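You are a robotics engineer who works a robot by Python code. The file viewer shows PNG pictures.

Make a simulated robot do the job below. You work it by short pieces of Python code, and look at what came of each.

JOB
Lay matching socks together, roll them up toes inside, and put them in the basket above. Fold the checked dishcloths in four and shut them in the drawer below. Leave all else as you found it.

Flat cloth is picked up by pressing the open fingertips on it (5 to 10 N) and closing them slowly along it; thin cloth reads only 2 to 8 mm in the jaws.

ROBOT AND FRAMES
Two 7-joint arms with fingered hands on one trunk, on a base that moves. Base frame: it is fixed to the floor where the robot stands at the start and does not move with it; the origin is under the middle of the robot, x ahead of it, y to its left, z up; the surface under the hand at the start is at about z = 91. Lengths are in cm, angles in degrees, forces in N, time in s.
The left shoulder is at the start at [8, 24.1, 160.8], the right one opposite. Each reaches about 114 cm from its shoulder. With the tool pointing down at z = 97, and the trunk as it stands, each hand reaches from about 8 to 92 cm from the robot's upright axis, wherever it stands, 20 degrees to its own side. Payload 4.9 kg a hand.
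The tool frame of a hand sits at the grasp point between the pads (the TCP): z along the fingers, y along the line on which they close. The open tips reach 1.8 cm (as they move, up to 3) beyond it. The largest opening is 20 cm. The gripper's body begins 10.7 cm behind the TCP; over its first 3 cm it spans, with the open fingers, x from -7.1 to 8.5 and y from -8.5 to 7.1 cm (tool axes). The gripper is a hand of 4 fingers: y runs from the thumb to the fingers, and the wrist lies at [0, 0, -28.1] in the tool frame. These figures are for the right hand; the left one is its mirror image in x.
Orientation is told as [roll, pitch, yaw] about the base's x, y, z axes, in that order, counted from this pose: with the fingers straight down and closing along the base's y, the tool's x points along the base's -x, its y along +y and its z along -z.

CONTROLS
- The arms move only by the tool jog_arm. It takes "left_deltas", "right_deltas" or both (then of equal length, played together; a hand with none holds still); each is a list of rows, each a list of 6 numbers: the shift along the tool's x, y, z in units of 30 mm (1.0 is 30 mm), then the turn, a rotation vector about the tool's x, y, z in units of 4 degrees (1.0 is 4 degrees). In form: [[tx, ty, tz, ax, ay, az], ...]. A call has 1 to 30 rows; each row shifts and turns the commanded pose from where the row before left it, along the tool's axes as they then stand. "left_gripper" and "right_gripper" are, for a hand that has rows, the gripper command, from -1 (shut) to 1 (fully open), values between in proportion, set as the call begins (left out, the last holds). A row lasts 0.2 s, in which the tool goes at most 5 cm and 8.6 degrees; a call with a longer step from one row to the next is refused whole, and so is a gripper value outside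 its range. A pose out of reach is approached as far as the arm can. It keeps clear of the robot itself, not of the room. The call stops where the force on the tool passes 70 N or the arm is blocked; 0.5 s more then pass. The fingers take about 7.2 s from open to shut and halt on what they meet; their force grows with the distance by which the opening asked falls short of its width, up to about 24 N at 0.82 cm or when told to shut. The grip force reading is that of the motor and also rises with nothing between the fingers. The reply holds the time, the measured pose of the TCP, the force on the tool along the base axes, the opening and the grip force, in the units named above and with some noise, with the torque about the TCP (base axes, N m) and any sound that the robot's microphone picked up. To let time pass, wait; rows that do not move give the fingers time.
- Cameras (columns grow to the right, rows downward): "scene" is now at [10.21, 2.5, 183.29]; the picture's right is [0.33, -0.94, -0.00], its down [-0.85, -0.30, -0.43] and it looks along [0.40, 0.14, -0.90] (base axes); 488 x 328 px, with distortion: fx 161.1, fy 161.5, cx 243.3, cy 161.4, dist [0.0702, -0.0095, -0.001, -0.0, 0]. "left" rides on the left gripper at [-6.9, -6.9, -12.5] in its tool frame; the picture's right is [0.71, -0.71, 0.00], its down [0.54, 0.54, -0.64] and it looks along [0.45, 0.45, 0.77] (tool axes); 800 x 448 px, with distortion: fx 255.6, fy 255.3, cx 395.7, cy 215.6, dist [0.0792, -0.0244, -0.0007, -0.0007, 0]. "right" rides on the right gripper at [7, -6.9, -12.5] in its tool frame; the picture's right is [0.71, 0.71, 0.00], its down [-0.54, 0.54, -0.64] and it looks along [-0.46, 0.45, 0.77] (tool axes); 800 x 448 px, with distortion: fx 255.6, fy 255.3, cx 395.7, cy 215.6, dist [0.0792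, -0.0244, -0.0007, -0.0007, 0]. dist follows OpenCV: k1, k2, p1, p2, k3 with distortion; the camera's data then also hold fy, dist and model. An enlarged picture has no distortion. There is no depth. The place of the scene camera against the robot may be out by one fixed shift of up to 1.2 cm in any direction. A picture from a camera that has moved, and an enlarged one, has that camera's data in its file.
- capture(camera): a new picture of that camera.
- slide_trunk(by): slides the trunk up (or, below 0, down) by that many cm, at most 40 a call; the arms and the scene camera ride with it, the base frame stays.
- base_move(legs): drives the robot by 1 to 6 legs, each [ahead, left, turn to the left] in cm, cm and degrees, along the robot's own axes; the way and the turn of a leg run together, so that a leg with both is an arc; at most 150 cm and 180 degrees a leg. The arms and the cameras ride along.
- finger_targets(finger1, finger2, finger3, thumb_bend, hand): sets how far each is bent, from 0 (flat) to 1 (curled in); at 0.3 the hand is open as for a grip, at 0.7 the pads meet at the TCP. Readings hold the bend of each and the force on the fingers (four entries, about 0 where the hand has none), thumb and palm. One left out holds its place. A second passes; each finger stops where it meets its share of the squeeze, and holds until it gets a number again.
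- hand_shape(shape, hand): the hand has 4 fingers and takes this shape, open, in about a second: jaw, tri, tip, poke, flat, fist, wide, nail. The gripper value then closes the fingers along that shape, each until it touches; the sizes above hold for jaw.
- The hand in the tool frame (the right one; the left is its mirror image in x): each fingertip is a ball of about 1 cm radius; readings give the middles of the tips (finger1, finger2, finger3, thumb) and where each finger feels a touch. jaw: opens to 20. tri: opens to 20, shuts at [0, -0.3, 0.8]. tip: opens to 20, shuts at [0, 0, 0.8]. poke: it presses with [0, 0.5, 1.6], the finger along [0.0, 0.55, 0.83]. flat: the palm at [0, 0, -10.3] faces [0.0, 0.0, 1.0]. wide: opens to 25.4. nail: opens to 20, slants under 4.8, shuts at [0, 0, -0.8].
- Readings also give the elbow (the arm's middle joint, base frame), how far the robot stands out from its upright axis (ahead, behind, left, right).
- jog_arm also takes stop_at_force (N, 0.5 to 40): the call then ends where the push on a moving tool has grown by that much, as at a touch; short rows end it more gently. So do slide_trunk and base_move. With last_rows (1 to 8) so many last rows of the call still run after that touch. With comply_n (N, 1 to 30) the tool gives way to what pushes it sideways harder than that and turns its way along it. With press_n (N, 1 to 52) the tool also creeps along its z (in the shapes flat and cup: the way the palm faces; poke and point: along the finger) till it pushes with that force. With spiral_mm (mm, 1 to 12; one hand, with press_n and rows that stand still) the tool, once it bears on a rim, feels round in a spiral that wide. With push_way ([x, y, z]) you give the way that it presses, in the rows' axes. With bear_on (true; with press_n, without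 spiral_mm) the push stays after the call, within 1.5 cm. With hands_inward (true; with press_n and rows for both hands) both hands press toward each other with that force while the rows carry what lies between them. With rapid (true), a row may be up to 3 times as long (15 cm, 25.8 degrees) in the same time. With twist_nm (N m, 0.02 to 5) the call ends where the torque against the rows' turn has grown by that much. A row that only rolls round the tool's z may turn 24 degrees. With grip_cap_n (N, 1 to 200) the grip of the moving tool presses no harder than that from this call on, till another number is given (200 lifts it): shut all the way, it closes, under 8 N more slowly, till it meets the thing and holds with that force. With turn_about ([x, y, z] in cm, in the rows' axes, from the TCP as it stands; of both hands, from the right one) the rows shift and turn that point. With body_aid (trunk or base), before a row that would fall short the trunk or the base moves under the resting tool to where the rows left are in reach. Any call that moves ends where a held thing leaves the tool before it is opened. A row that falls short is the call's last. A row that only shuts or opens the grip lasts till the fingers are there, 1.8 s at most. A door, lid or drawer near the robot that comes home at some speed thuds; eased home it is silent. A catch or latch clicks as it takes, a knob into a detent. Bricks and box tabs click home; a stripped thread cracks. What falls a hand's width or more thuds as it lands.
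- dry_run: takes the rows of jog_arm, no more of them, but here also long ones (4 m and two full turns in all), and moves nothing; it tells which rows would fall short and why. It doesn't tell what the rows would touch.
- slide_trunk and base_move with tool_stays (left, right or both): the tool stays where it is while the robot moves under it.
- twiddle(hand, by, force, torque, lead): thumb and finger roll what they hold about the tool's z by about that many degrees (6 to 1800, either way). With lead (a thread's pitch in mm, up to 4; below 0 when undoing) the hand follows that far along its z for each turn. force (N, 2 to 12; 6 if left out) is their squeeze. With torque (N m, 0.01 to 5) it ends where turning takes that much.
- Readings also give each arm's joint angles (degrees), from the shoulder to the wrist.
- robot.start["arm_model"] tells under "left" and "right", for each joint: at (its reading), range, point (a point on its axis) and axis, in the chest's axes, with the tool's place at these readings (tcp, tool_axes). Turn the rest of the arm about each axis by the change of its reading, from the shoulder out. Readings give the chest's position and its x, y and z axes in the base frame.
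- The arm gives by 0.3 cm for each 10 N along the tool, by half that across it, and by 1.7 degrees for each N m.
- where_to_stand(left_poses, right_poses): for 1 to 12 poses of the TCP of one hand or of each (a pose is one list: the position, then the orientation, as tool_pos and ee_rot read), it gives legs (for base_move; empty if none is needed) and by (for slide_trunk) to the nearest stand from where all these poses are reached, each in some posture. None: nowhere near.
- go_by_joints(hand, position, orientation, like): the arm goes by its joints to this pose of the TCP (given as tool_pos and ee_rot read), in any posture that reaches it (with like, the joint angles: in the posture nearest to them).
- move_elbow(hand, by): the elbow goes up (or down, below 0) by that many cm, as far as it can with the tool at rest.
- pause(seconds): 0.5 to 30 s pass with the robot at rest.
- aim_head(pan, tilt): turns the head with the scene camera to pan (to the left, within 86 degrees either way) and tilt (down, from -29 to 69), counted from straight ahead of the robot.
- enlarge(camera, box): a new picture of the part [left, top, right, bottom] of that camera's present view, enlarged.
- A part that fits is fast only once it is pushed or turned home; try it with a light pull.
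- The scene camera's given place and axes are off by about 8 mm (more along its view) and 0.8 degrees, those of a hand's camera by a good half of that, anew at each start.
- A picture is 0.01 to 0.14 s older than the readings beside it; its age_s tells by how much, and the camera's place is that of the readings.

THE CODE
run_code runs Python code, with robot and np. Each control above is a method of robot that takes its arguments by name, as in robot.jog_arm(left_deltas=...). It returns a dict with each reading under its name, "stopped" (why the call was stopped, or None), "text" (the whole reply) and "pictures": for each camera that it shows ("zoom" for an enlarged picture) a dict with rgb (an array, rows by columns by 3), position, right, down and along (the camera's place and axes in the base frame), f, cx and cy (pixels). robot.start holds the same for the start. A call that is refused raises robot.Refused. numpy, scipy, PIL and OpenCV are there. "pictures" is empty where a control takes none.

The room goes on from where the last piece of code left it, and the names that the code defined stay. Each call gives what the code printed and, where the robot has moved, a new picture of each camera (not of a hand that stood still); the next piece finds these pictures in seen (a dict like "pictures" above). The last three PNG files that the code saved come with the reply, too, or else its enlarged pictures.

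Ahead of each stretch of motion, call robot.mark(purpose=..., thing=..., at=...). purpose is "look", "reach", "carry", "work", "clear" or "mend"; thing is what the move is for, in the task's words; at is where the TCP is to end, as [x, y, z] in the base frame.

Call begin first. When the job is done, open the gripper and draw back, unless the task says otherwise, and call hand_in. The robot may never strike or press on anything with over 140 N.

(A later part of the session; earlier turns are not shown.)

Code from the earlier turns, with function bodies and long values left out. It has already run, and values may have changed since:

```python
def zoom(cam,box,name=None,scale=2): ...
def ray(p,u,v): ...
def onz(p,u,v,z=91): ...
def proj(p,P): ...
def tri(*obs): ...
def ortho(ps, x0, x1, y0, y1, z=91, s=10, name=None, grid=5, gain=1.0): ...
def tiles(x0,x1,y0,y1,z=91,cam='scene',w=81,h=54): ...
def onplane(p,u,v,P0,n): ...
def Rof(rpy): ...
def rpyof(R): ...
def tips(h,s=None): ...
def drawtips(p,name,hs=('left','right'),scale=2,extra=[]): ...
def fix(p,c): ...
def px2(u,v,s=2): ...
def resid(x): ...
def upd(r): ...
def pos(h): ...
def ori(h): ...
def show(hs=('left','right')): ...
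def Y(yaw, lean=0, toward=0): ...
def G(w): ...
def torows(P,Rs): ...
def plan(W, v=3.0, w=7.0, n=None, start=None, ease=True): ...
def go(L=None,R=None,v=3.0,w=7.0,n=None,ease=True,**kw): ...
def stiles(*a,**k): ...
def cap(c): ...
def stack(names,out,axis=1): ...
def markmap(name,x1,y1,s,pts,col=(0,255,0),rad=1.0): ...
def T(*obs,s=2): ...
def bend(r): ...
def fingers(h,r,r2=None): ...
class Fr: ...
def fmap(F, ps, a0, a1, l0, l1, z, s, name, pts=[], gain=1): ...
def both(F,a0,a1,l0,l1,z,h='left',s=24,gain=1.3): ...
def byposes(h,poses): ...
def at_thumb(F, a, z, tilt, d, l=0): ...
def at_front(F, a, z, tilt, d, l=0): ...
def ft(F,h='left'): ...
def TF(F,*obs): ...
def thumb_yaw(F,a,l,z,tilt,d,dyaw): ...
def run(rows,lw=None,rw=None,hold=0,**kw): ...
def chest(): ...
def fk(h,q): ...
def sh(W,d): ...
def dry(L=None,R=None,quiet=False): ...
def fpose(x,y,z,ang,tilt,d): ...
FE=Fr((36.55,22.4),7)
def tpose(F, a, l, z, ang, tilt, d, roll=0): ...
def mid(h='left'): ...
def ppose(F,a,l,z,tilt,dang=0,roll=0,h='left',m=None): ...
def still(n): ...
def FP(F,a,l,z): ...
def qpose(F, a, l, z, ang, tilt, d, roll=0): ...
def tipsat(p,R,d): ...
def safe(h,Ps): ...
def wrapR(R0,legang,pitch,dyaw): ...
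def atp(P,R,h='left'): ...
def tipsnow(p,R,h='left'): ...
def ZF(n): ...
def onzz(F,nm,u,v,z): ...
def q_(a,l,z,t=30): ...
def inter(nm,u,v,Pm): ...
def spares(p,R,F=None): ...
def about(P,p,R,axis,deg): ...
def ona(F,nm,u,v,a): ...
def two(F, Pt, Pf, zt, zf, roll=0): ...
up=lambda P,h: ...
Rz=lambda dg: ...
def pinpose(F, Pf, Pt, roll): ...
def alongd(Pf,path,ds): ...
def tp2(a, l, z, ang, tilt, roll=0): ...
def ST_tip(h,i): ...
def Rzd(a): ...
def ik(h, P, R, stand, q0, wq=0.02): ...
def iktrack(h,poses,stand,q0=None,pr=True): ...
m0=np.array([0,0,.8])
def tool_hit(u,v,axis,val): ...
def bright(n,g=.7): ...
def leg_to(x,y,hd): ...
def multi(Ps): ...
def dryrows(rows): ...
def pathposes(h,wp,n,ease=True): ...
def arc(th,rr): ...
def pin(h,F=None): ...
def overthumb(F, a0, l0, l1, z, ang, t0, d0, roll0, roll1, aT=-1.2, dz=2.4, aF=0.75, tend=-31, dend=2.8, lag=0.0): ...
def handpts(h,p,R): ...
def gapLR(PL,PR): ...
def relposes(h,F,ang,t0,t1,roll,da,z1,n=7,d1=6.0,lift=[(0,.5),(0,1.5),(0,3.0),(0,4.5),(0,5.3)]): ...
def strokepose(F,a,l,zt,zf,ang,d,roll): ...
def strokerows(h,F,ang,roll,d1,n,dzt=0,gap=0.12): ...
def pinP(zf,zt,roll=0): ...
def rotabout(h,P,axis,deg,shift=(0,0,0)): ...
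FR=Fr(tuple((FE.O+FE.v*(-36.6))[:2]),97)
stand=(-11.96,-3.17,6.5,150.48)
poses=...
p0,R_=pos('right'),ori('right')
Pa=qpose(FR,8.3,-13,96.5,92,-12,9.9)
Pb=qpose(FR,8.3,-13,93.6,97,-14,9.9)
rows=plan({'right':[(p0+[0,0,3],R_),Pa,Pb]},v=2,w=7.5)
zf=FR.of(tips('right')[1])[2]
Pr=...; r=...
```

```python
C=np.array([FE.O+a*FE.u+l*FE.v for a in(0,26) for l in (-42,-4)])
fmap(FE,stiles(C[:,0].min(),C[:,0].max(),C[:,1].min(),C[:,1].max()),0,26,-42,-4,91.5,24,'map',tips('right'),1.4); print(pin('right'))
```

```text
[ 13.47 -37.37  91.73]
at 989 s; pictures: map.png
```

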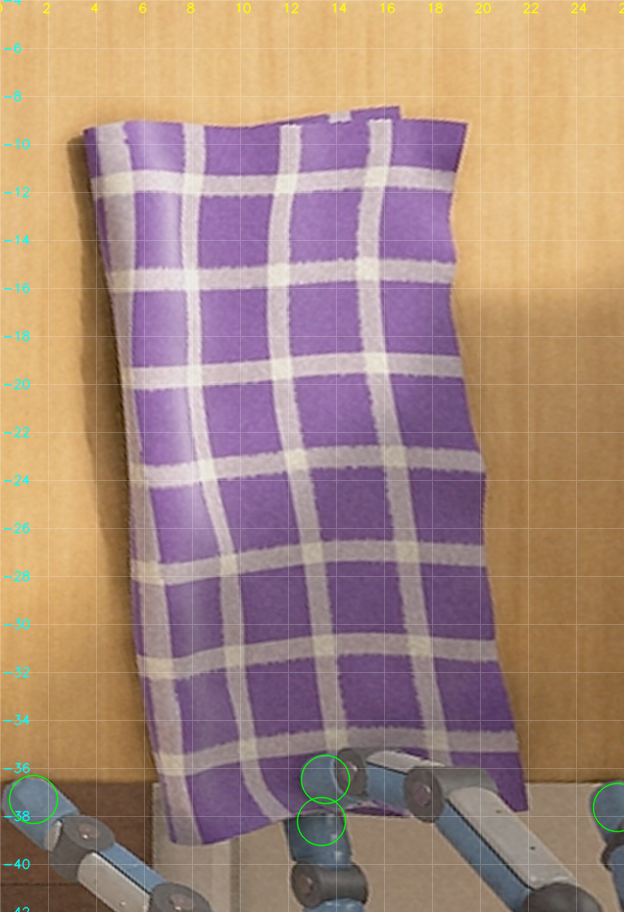

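```python
R=[ppose(FE,13.4,-36.2,94.3,-27,90,0,'right'),ppose(FE,12.7,-30.5,99.6,-12,91,0,'right'),ppose(FE,11.8,-22.3,103.9,8,92,0,'right')]
if dry(R=R):
    robot.mark(purpose='work',thing='purple checked dishcloth: second fold',at=[round(float(x),1) for x in R[-1][0]])
    r=go(R=R,v=1.5,w=4)
show(['right']); print(pin('right'))
zoom('right',[250,60,610,330],'c',2); bright('c',.7)
zoom('scene',[244,118,314,168],'a',2); bright('a',.75)
zoom('left',[0,0,260,150],'b',1); bright('b',.7)
```

```text
every row is in reach
STOPPED: stopped in row 17 (right hand): the held thing left the tool; the commanded pose is now the measured one
t 993.2 stopped stopped in row 17 (right hand): the held thing left the tool; the commanded pose is now the measured one
  right p [50.92, 1.7, 104.33] rpy [-7.8, 0.2, 9.4] F [-0.5, -1.1, -0.8] w 0.74 g 0.1 ff [0.0, 0.1, 0.0, 0.1, 0.0, 0.0]
     j [23.6, 75.9, -100.0, 98.4, 72.3, -89.9, -15.8] elb [41.3, -34.9, 138.9] tips [[14.48, 0.09, -1.25], [0.02, 1.44, 0.77], [-14.49, -0.02, -1.17], [0.05, -1.39, 0.84]]
[ 11.71 -22.38 103.53]
at 993 s; pictures: scene, right, c.png, a.png, b.png
```

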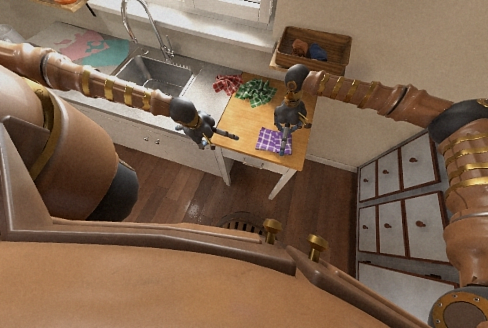

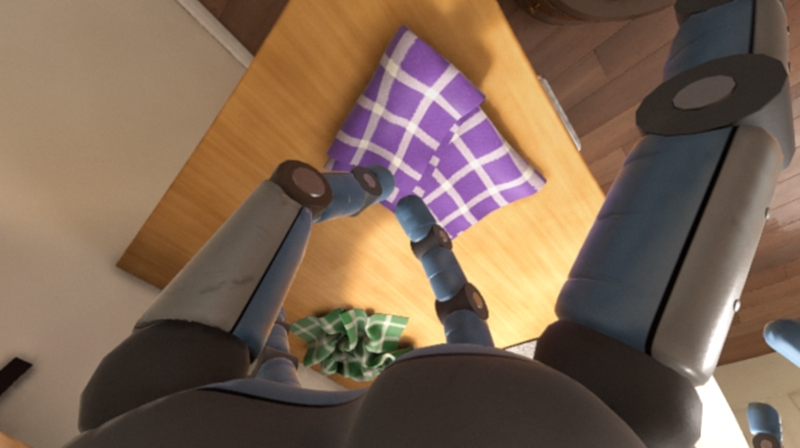

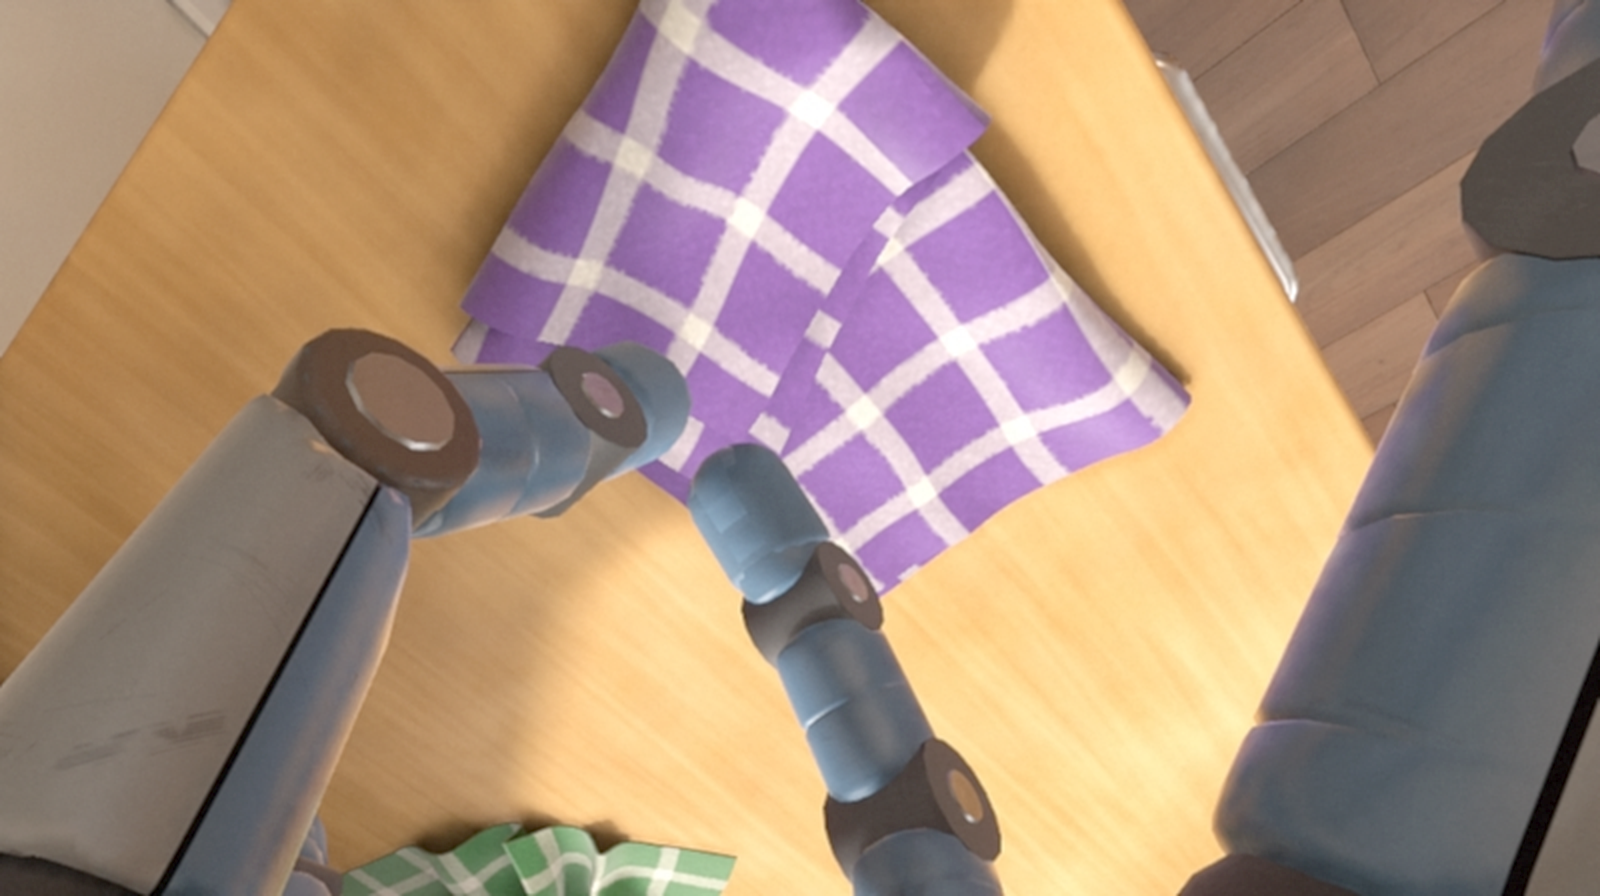

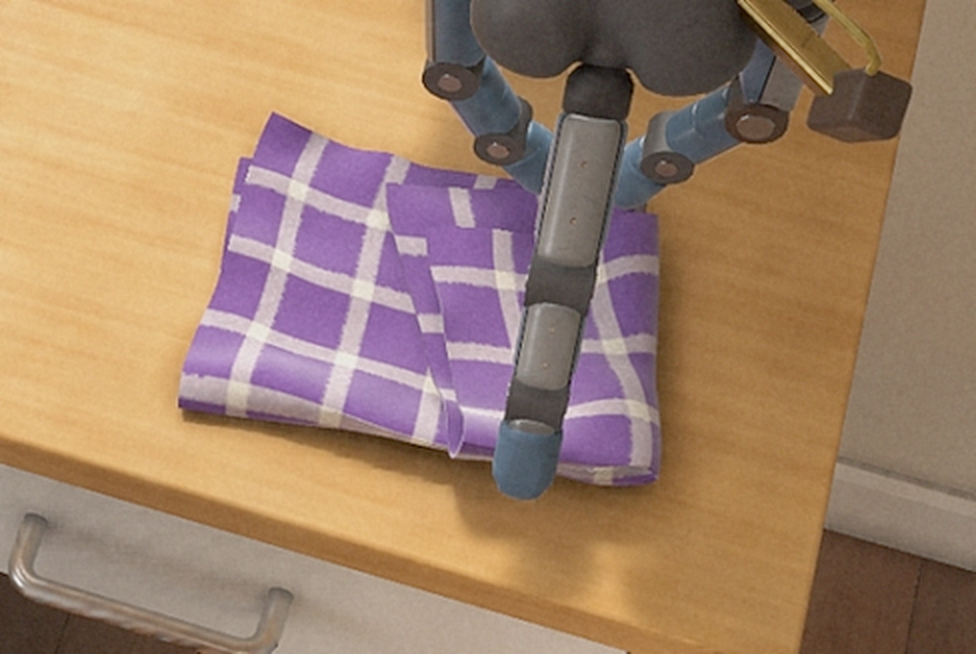

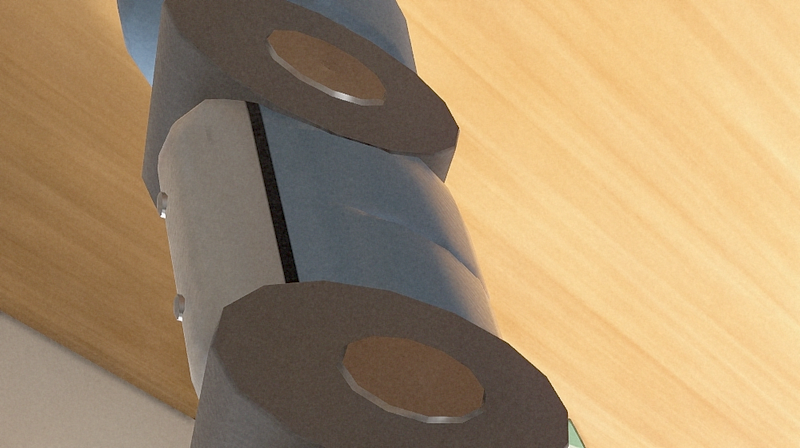

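```python
both(FE,0,24,-32,-6,91.7,'right',30,1.4)
zoom('right',[330,40,530,220],'c',2); bright('c',.8)
zoom('scene',[256,126,292,156],'a',2); bright('a',.75)
```

```text
at 993 s; pictures: o.png, c.png, a.png
```

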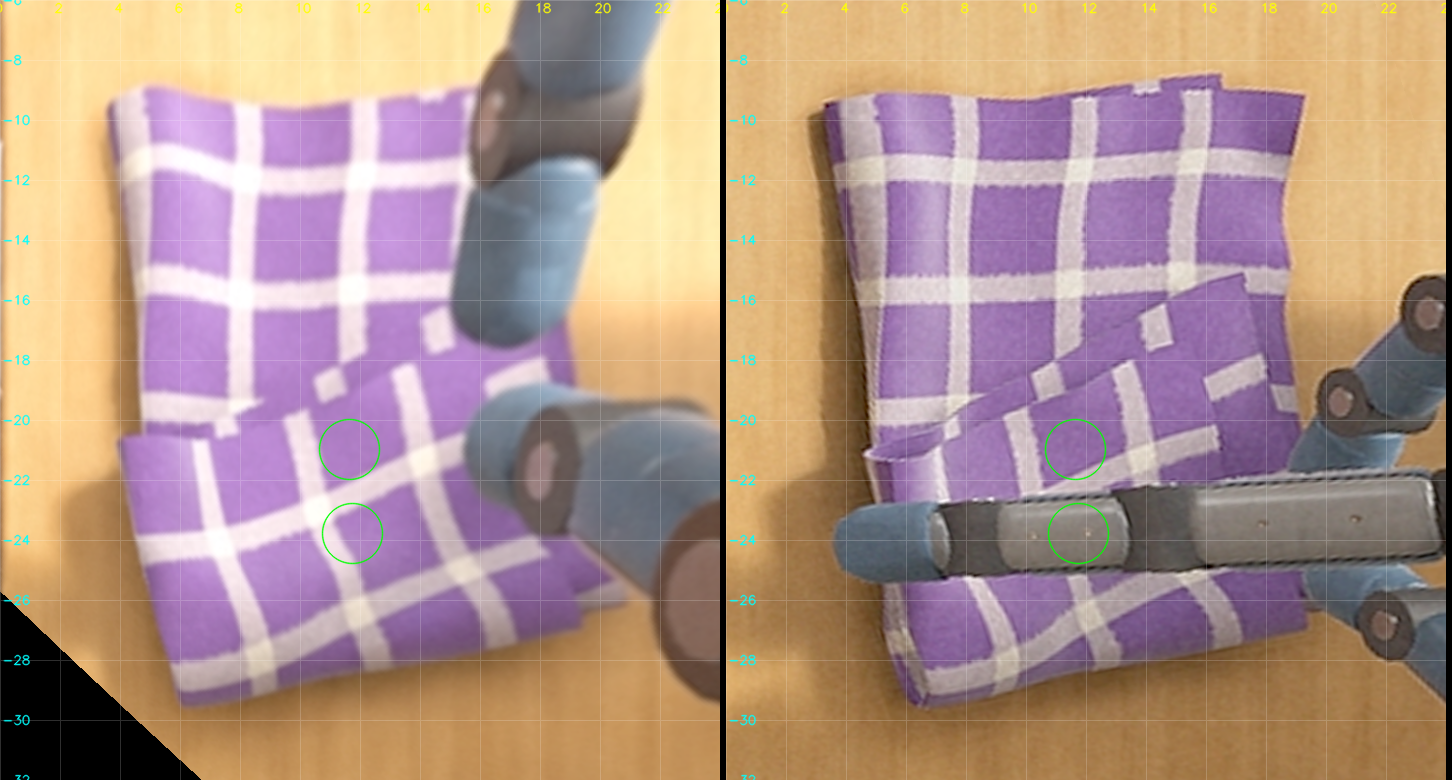

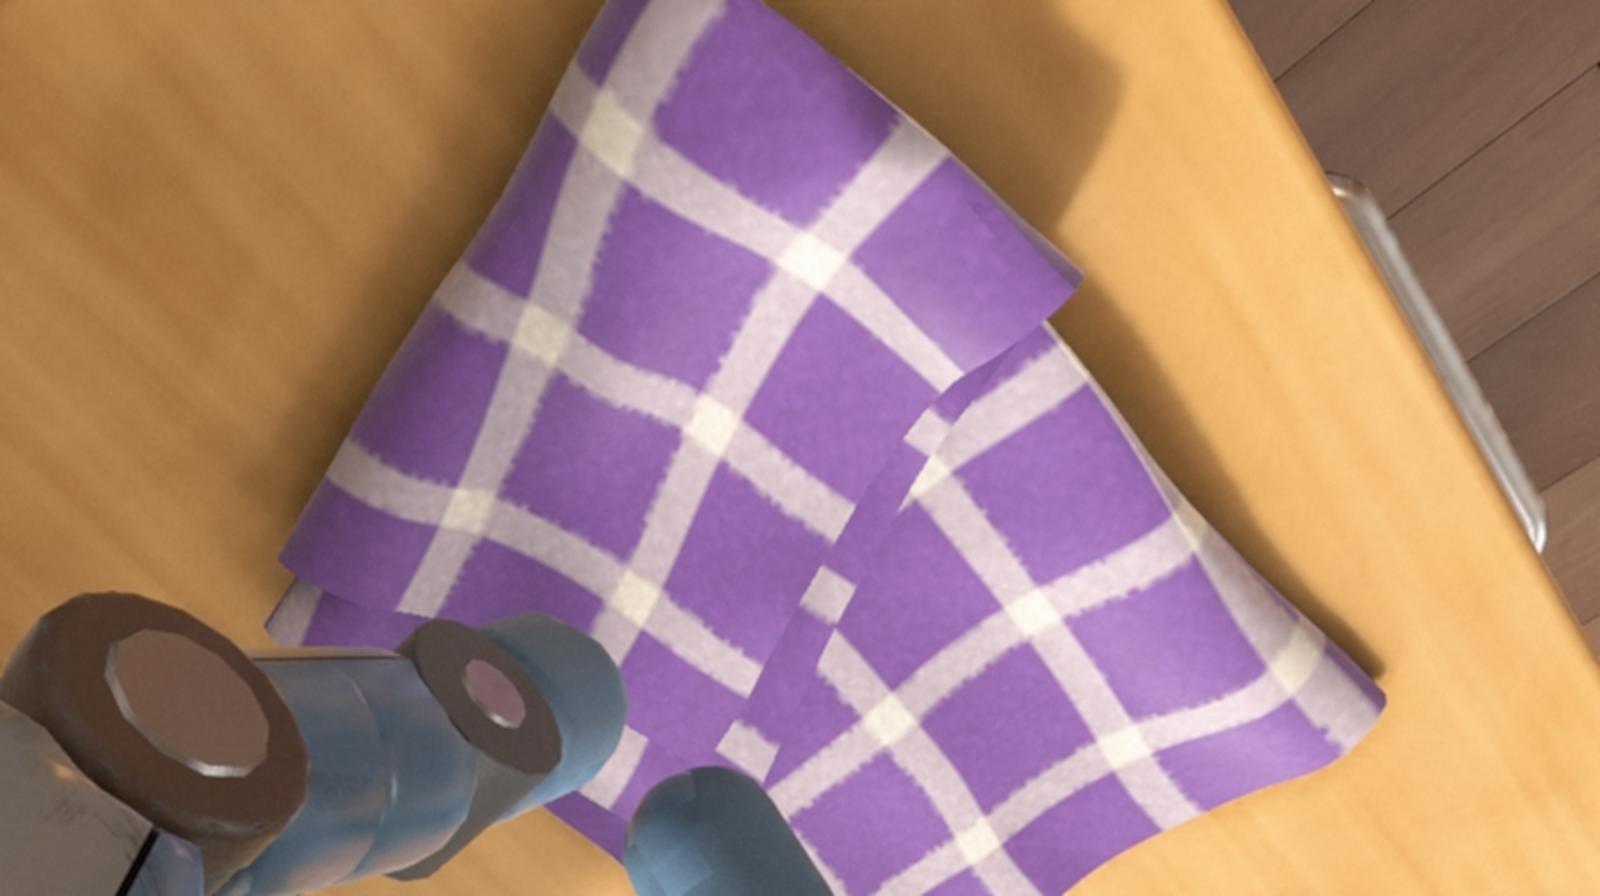

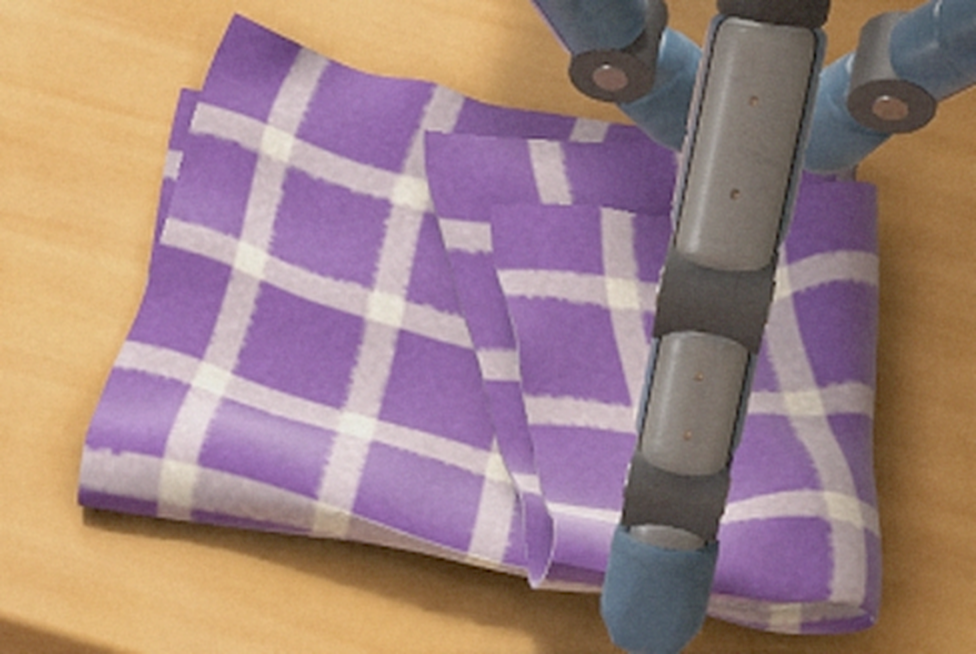

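```python
def fp(zt,gap): return pinpose(FE,(9.35,-17.45,zt+gap),(12.05,-23.55,zt),0)
P,d,x=fp(93.6,0.17); print(d,x)
Pr=pathposes('right',[(P[0]+[0,0,2.0],P[1]),P],11)
Pr+=[fp(z,0.17)[0] for z in (93.0,92.5,92.2,92.08,92.08)]
rows=multi({'right':Pr})
robot.mark(purpose='mend',thing='purple checked dishcloth: take the dropped end again',at=[round(float(v),1) for v in Pr[-1][0]])
r=run(rows,rw=round(d-1.9,2))
show(['right']); ft(FE,'right')
zoom('right',[300,110,520,290],'c',2); bright('c',.7)
```

```text
6.672997827063937 [120.88  -1.46]
right rows 16 max step 1.3 cm 3.2 deg
t 996.6 stopped None
  right p [49.67, 3.34, 93.18] rpy [1.4, -0.1, 30.9] F [0.1, -1.2, 8.1] w 4.79 g 0.0 ff [0.0, 0.0, 0.0, 0.0, 0.0, 0.1]
     j [25.9, 68.0, -106.0, 93.4, 67.0, -75.3, -41.2] elb [38.8, -36.0, 132.7] tips [[14.6, 0.03, -1.29], [0.04, 3.28, 0.81], [-14.39, -0.13, -1.1], [-0.01, -3.26, 0.83]]
front,rear: [array([  9.33, -17.52,  92.45]), array([ 12.02, -23.47,  92.27])]
at 997 s; pictures: scene, right, c.png
```

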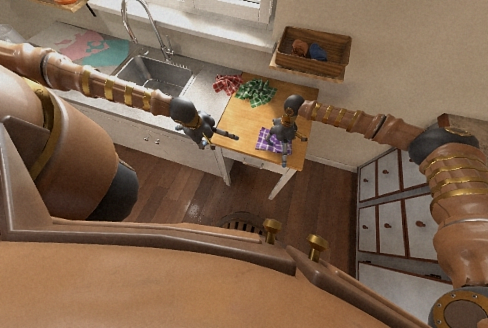

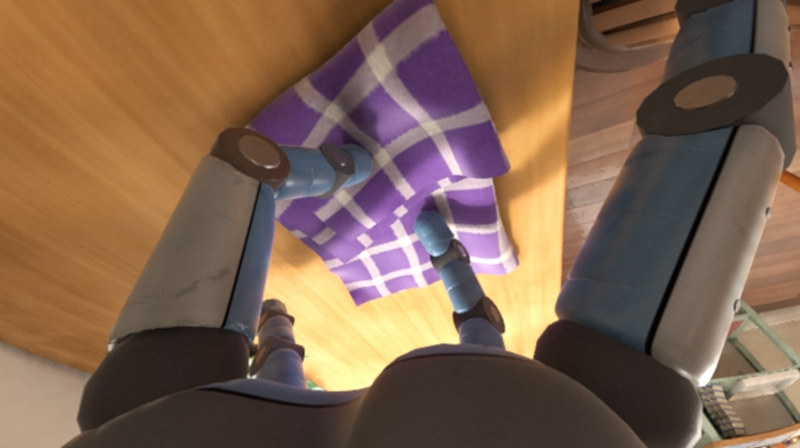

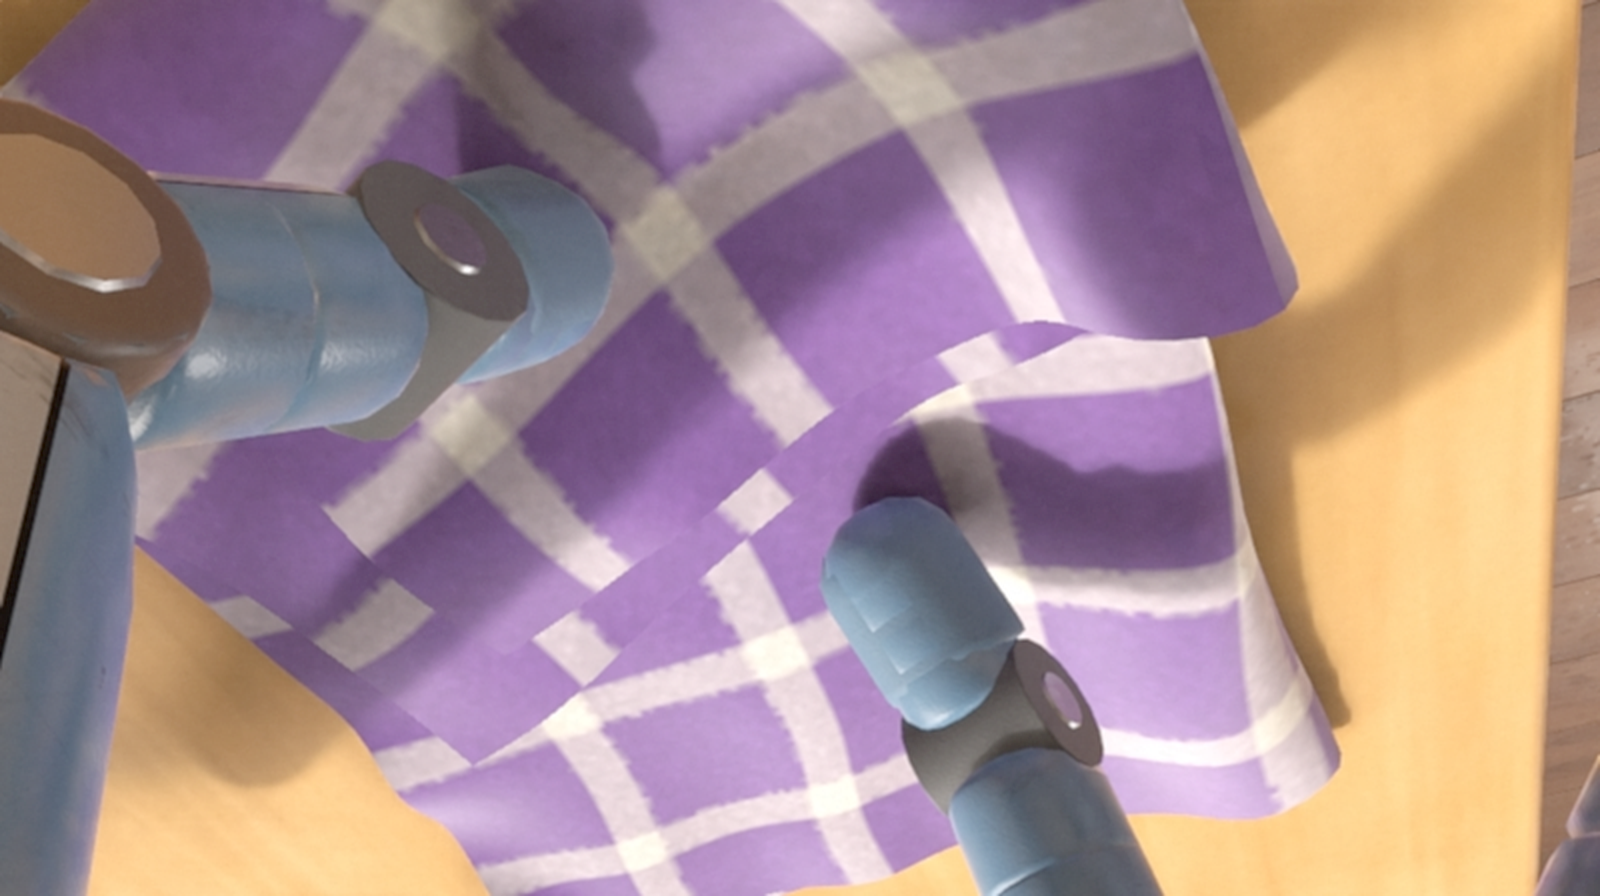

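```python
M=FE.of((tips('right')[1]+tips('right')[3])/2); zt=FE.of(tips('right')[3])[2]
def humpP(d,gap,zt): return ppose(FE,M[0],M[1],zt+gap/2,-np.degrees(np.arcsin(gap/d)),114,0,'right',m0)
Pr=[humpP(max(3.9,6.54-0.556*k),0.18+0.025*k,zt+0.03) for k in range(1,6)]
r=run(multi({'right':Pr}),rw=2.0)
show(['right']); ft(FE,'right')
zoom('right',[300,110,520,290],'c',2); bright('c',.7)
zoom('scene',[252,124,292,156],'a',2); bright('a',.75)
```

```text
right rows 5 max step 0.0 cm 0.8 deg
t 998.1 stopped None
  right p [49.72, 3.32, 93.05] rpy [4.3, 0.2, 31.0] F [0.5, 0.3, 0.4] w 2.03 g 8.2 ff [0.0, 0.1, 0.1, 0.0, 0.1, 0.0]
     j [27.3, 67.1, -105.2, 92.8, 68.8, -74.0, -44.0] elb [38.3, -36.8, 132.1] tips [[12.81, -0.02, 0.03], [0.01, 0.7, 0.14], [-12.93, 0.01, 0.03], [0.02, -1.16, 0.29]]
front,rear: [array([ 10.45, -19.9 ,  92.96]), array([ 11.19, -21.59,  92.67])]
at 999 s; pictures: scene, right, c.png, a.png
```

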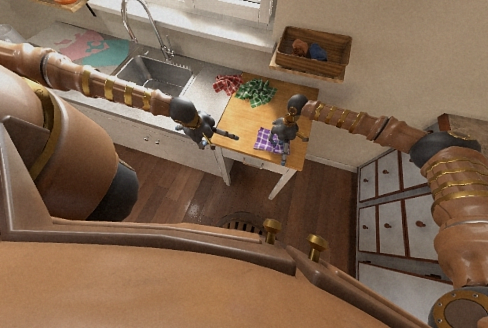

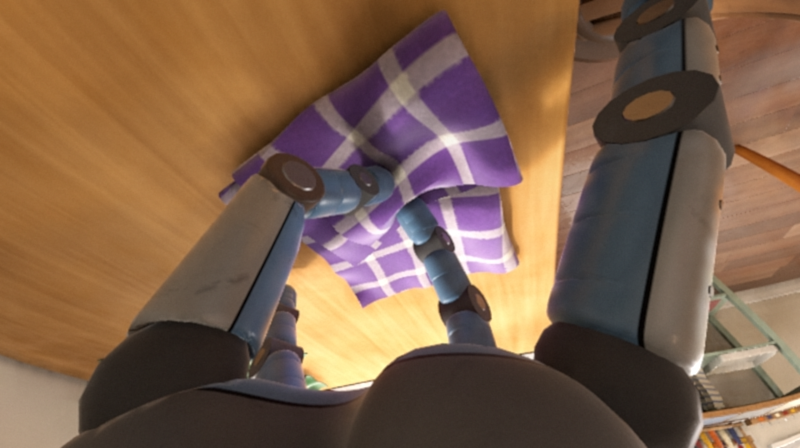

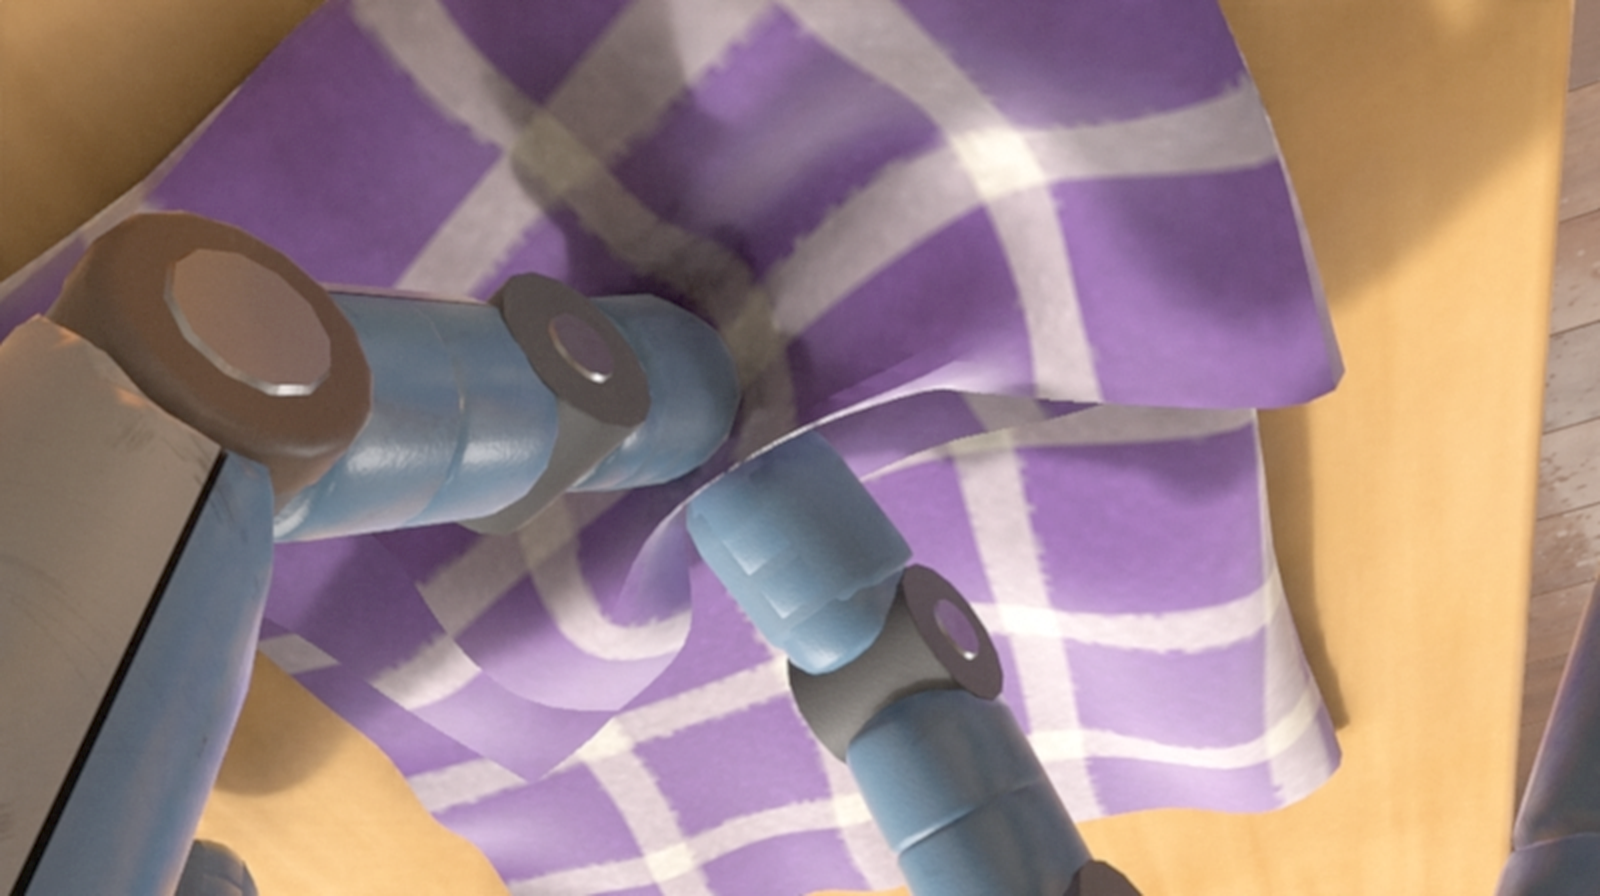

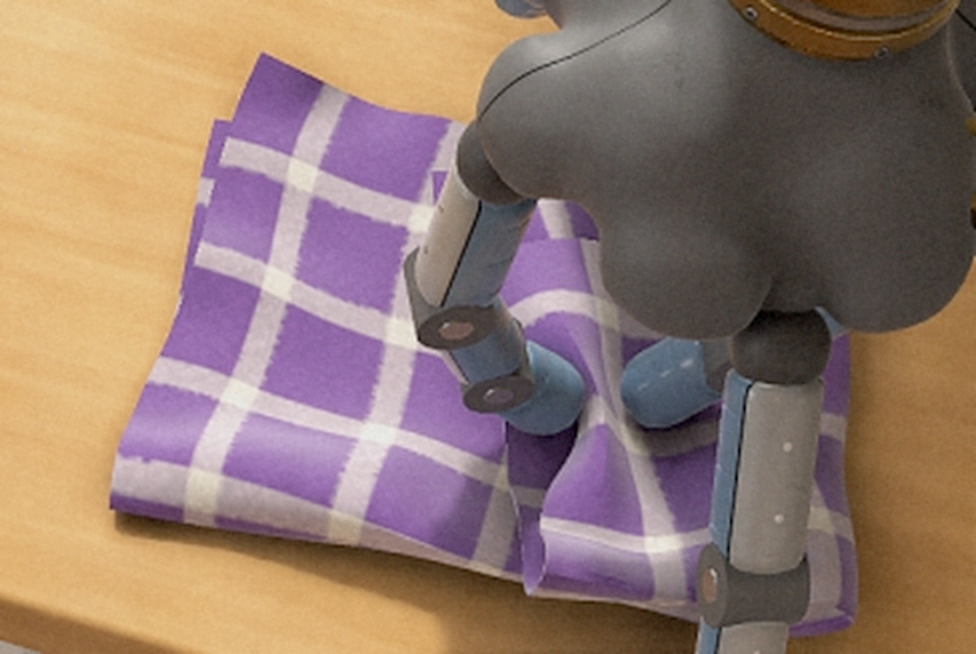

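```python
p0,R_=pos('right'),ori('right')
Pr=[(p0,R_)]*4+[(p0+[0,0,z],R_) for z in (0.2,0.6,1.2,1.6)]
r=run(multi({'right':Pr}),rw=0,grip_cap_n=20)
show(['right']); ft(FE,'right')
zoom('right',[300,110,520,290],'c',2); bright('c',.7)
zoom('scene',[252,124,292,156],'a',2); bright('a',.75)
```

```text
right rows 8 max step 0.6 cm 0.0 deg
t 1001.2 stopped None
  right p [49.7, 3.31, 94.63] rpy [4.3, 0.2, 31.0] F [0.8, -0.7, -1.0] w 1.54 g 20.2 ff [0.0, 0.0, 0.0, 0.1, 0.0, 0.0]
     j [27.6, 68.5, -104.9, 94.3, 69.8, -74.6, -43.2] elb [38.7, -37.1, 133.2] tips [[12.15, 0.04, 0.39], [-0.06, 0.78, 0.3], [-12.44, -0.02, 0.27], [-0.03, -1.13, 0.45]]
front,rear: [array([ 10.45, -19.8 ,  94.39]), array([ 11.2 , -21.54,  94.1 ])]
at 1003 s; pictures: scene, right, c.png, a.png
```

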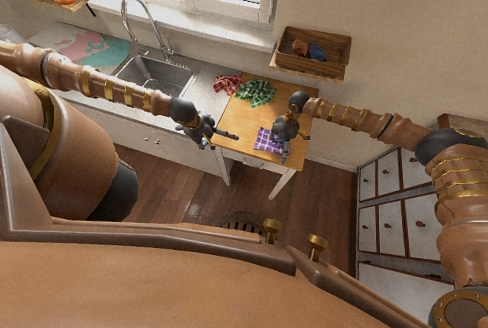

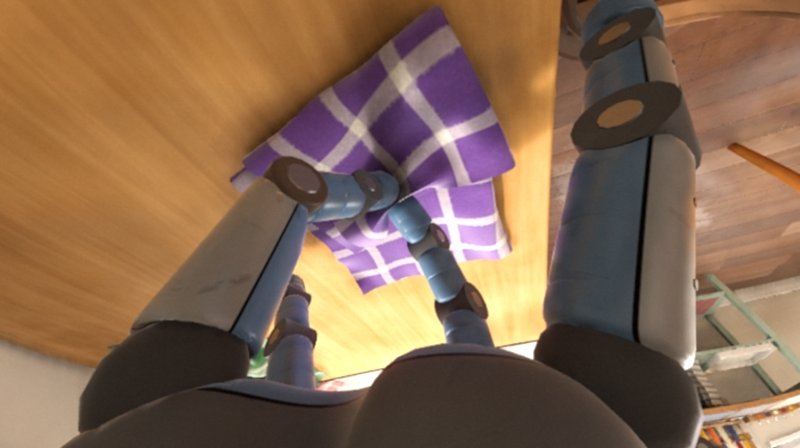

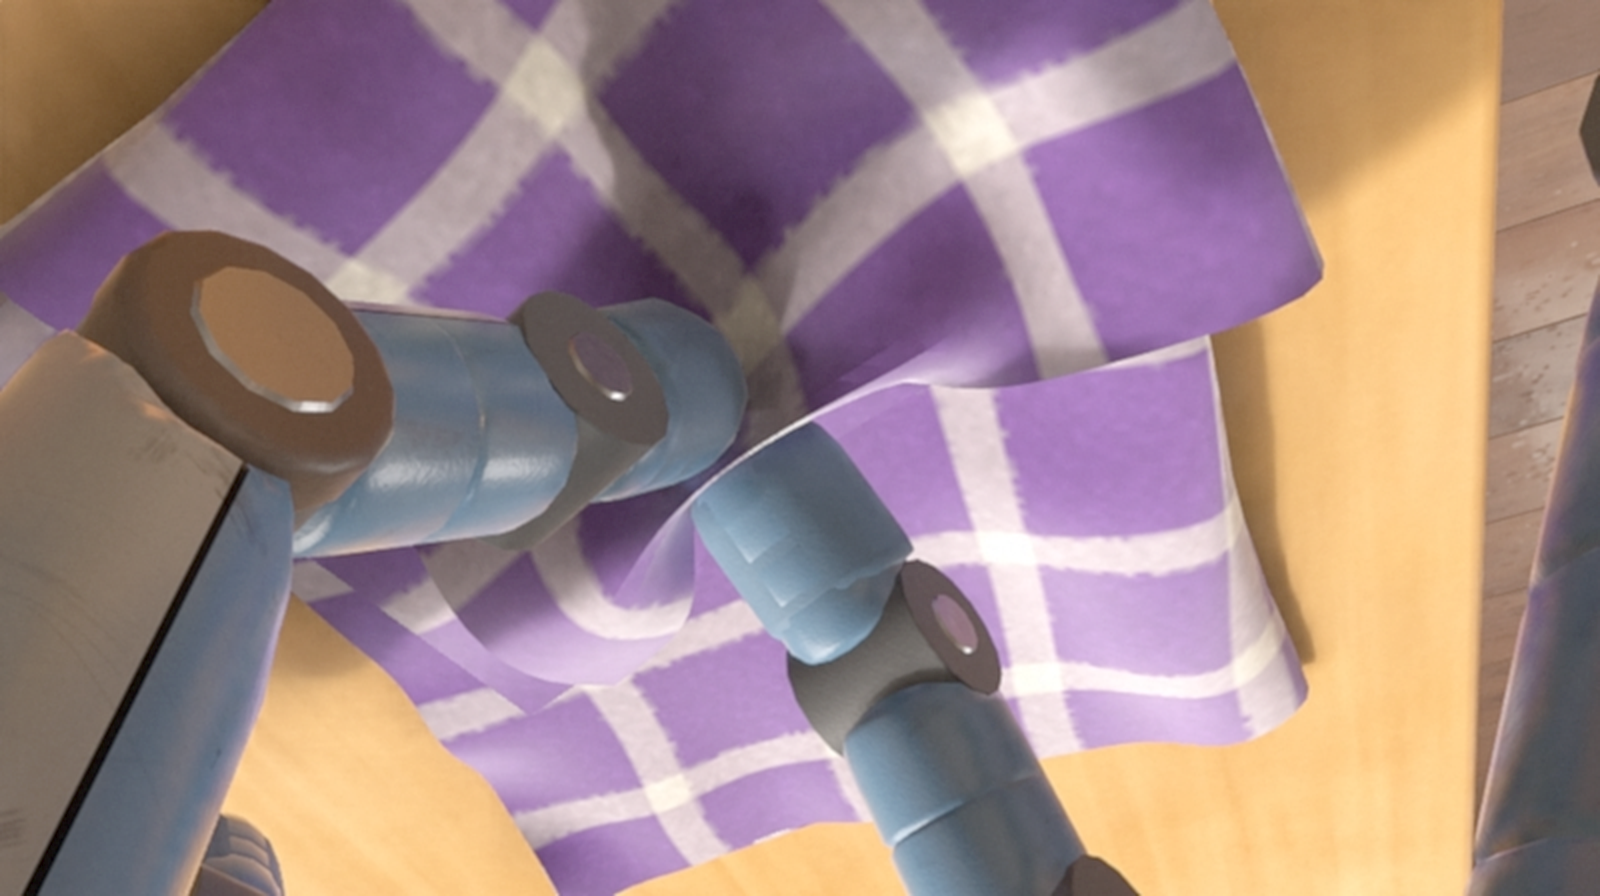

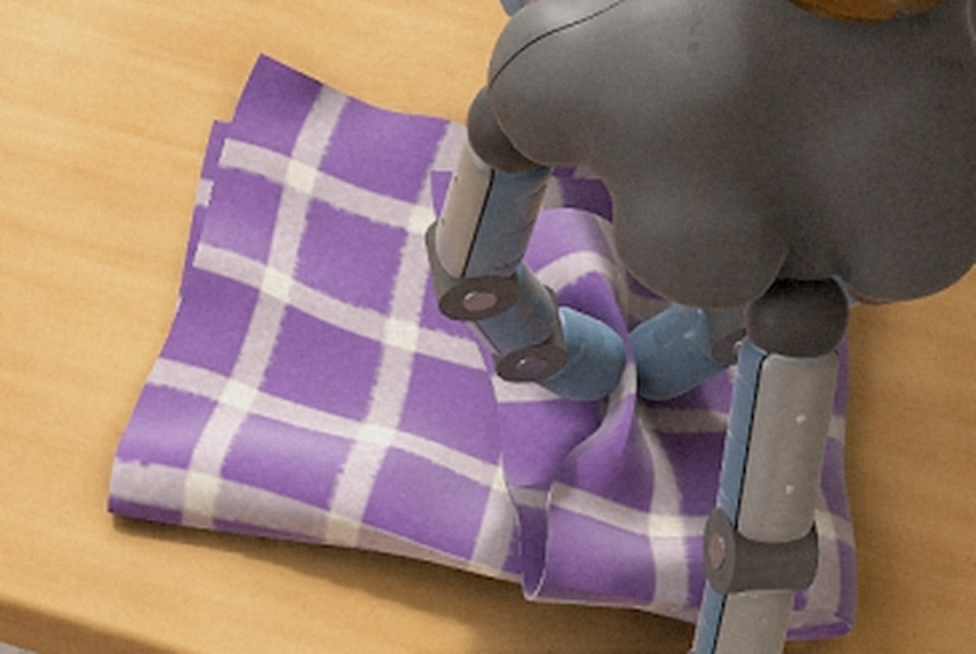

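```python
print(pin('right'))
R=[ppose(FE,10.2,-15.5,94.2,3,102,0,'right')]
robot.mark(purpose='work',thing='purple checked dishcloth: second fold',at=[round(float(x),1) for x in R[-1][0]])
r=go(R=R,v=0.8,w=3)
show(['right']); print(pin('right'))
zoom('right',[280,70,540,290],'c',2); bright('c',.7)
zoom('scene',[252,124,292,156],'a',2); bright('a',.75)
```

```text
[ 10.82 -20.67  94.24]
t 1004.8 stopped None
  right p [48.47, 8.44, 94.63] rpy [-2.9, 0.1, 19.3] F [-0.3, -2.2, -0.2] w 1.54 g 20.2 ff [0.0, 0.0, 0.0, 0.0, 0.0, 0.0]
     j [17.5, 68.4, -103.4, 90.8, 66.4, -80.3, -24.3] elb [40.0, -30.0, 133.2] tips [[12.15, 0.04, 0.39], [-0.06, 0.78, 0.3], [-12.44, -0.02, 0.27], [-0.03, -1.13, 0.45]]
[ 10.21 -15.49  94.26]
at 1006 s; pictures: scene, right, c.png, a.png
```

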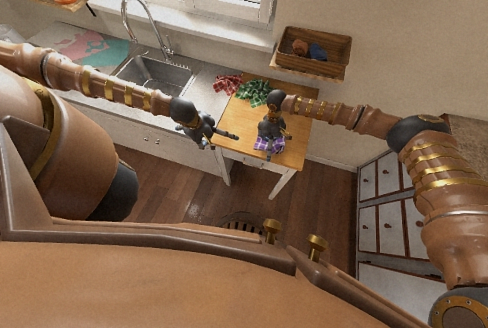

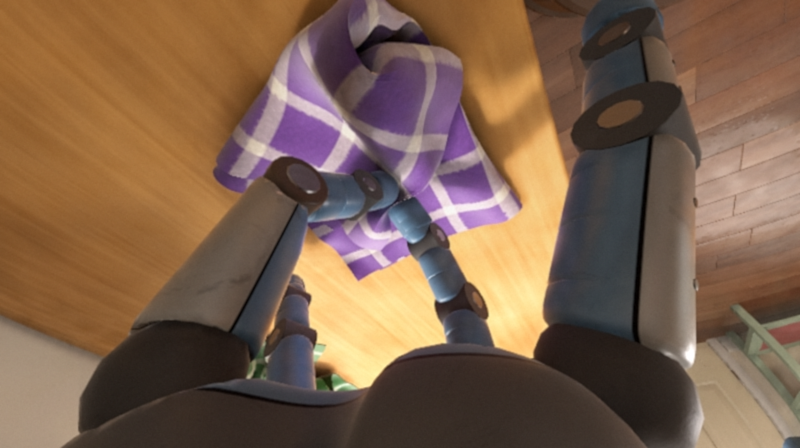

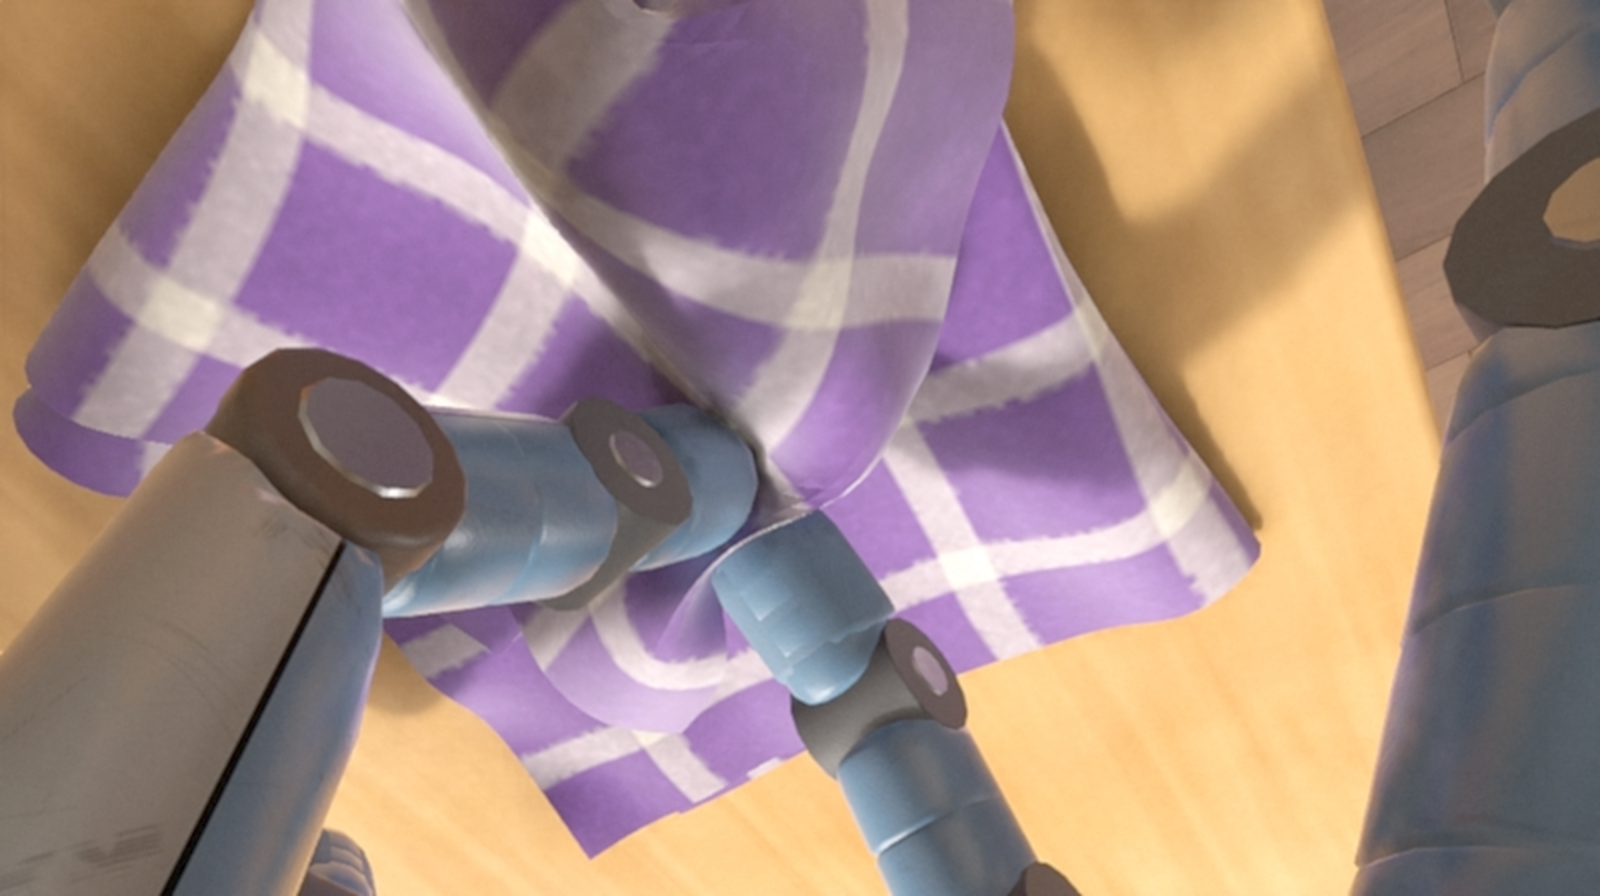

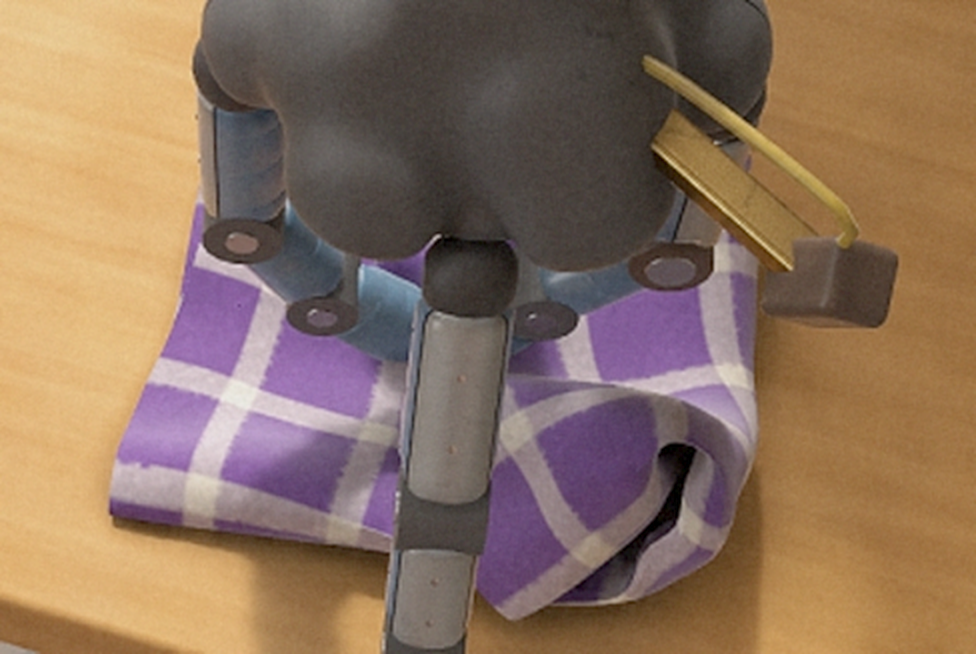

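```python
R=[ppose(FE,10.6,-17.3,97.5,3,97,0,'right'),ppose(FE,11.0,-19.5,103.0,3,92,0,'right')]
robot.mark(purpose='mend',thing='purple checked dishcloth: lift the flap so it hangs straight',at=[round(float(x),1) for x in R[-1][0]])
r=go(R=R,v=1.1,w=3)
show(['right']); print(pin('right'))
zoom('right',[260,20,580,300],'c',2); bright('c',.7)
zoom('scene',[252,120,302,160],'a',2); bright('a',.75)
```

```text
t 1008.9 stopped None
  right p [49.75, 4.48, 103.32] rpy [-2.9, -0.1, 8.9] F [-0.5, -0.8, -0.7] w 1.54 g 20.2 ff [0.0, 0.0, 0.1, 0.0, 0.1, 0.1]
     j [23.7, 72.9, -98.4, 98.9, 70.7, -87.3, -15.0] elb [40.7, -34.7, 136.8] tips [[12.15, 0.04, 0.39], [-0.06, 0.78, 0.3], [-12.44, -0.02, 0.27], [-0.03, -1.13, 0.45]]
[ 10.97 -19.59 102.95]
at 1010 s; pictures: scene, right, c.png, a.png
```

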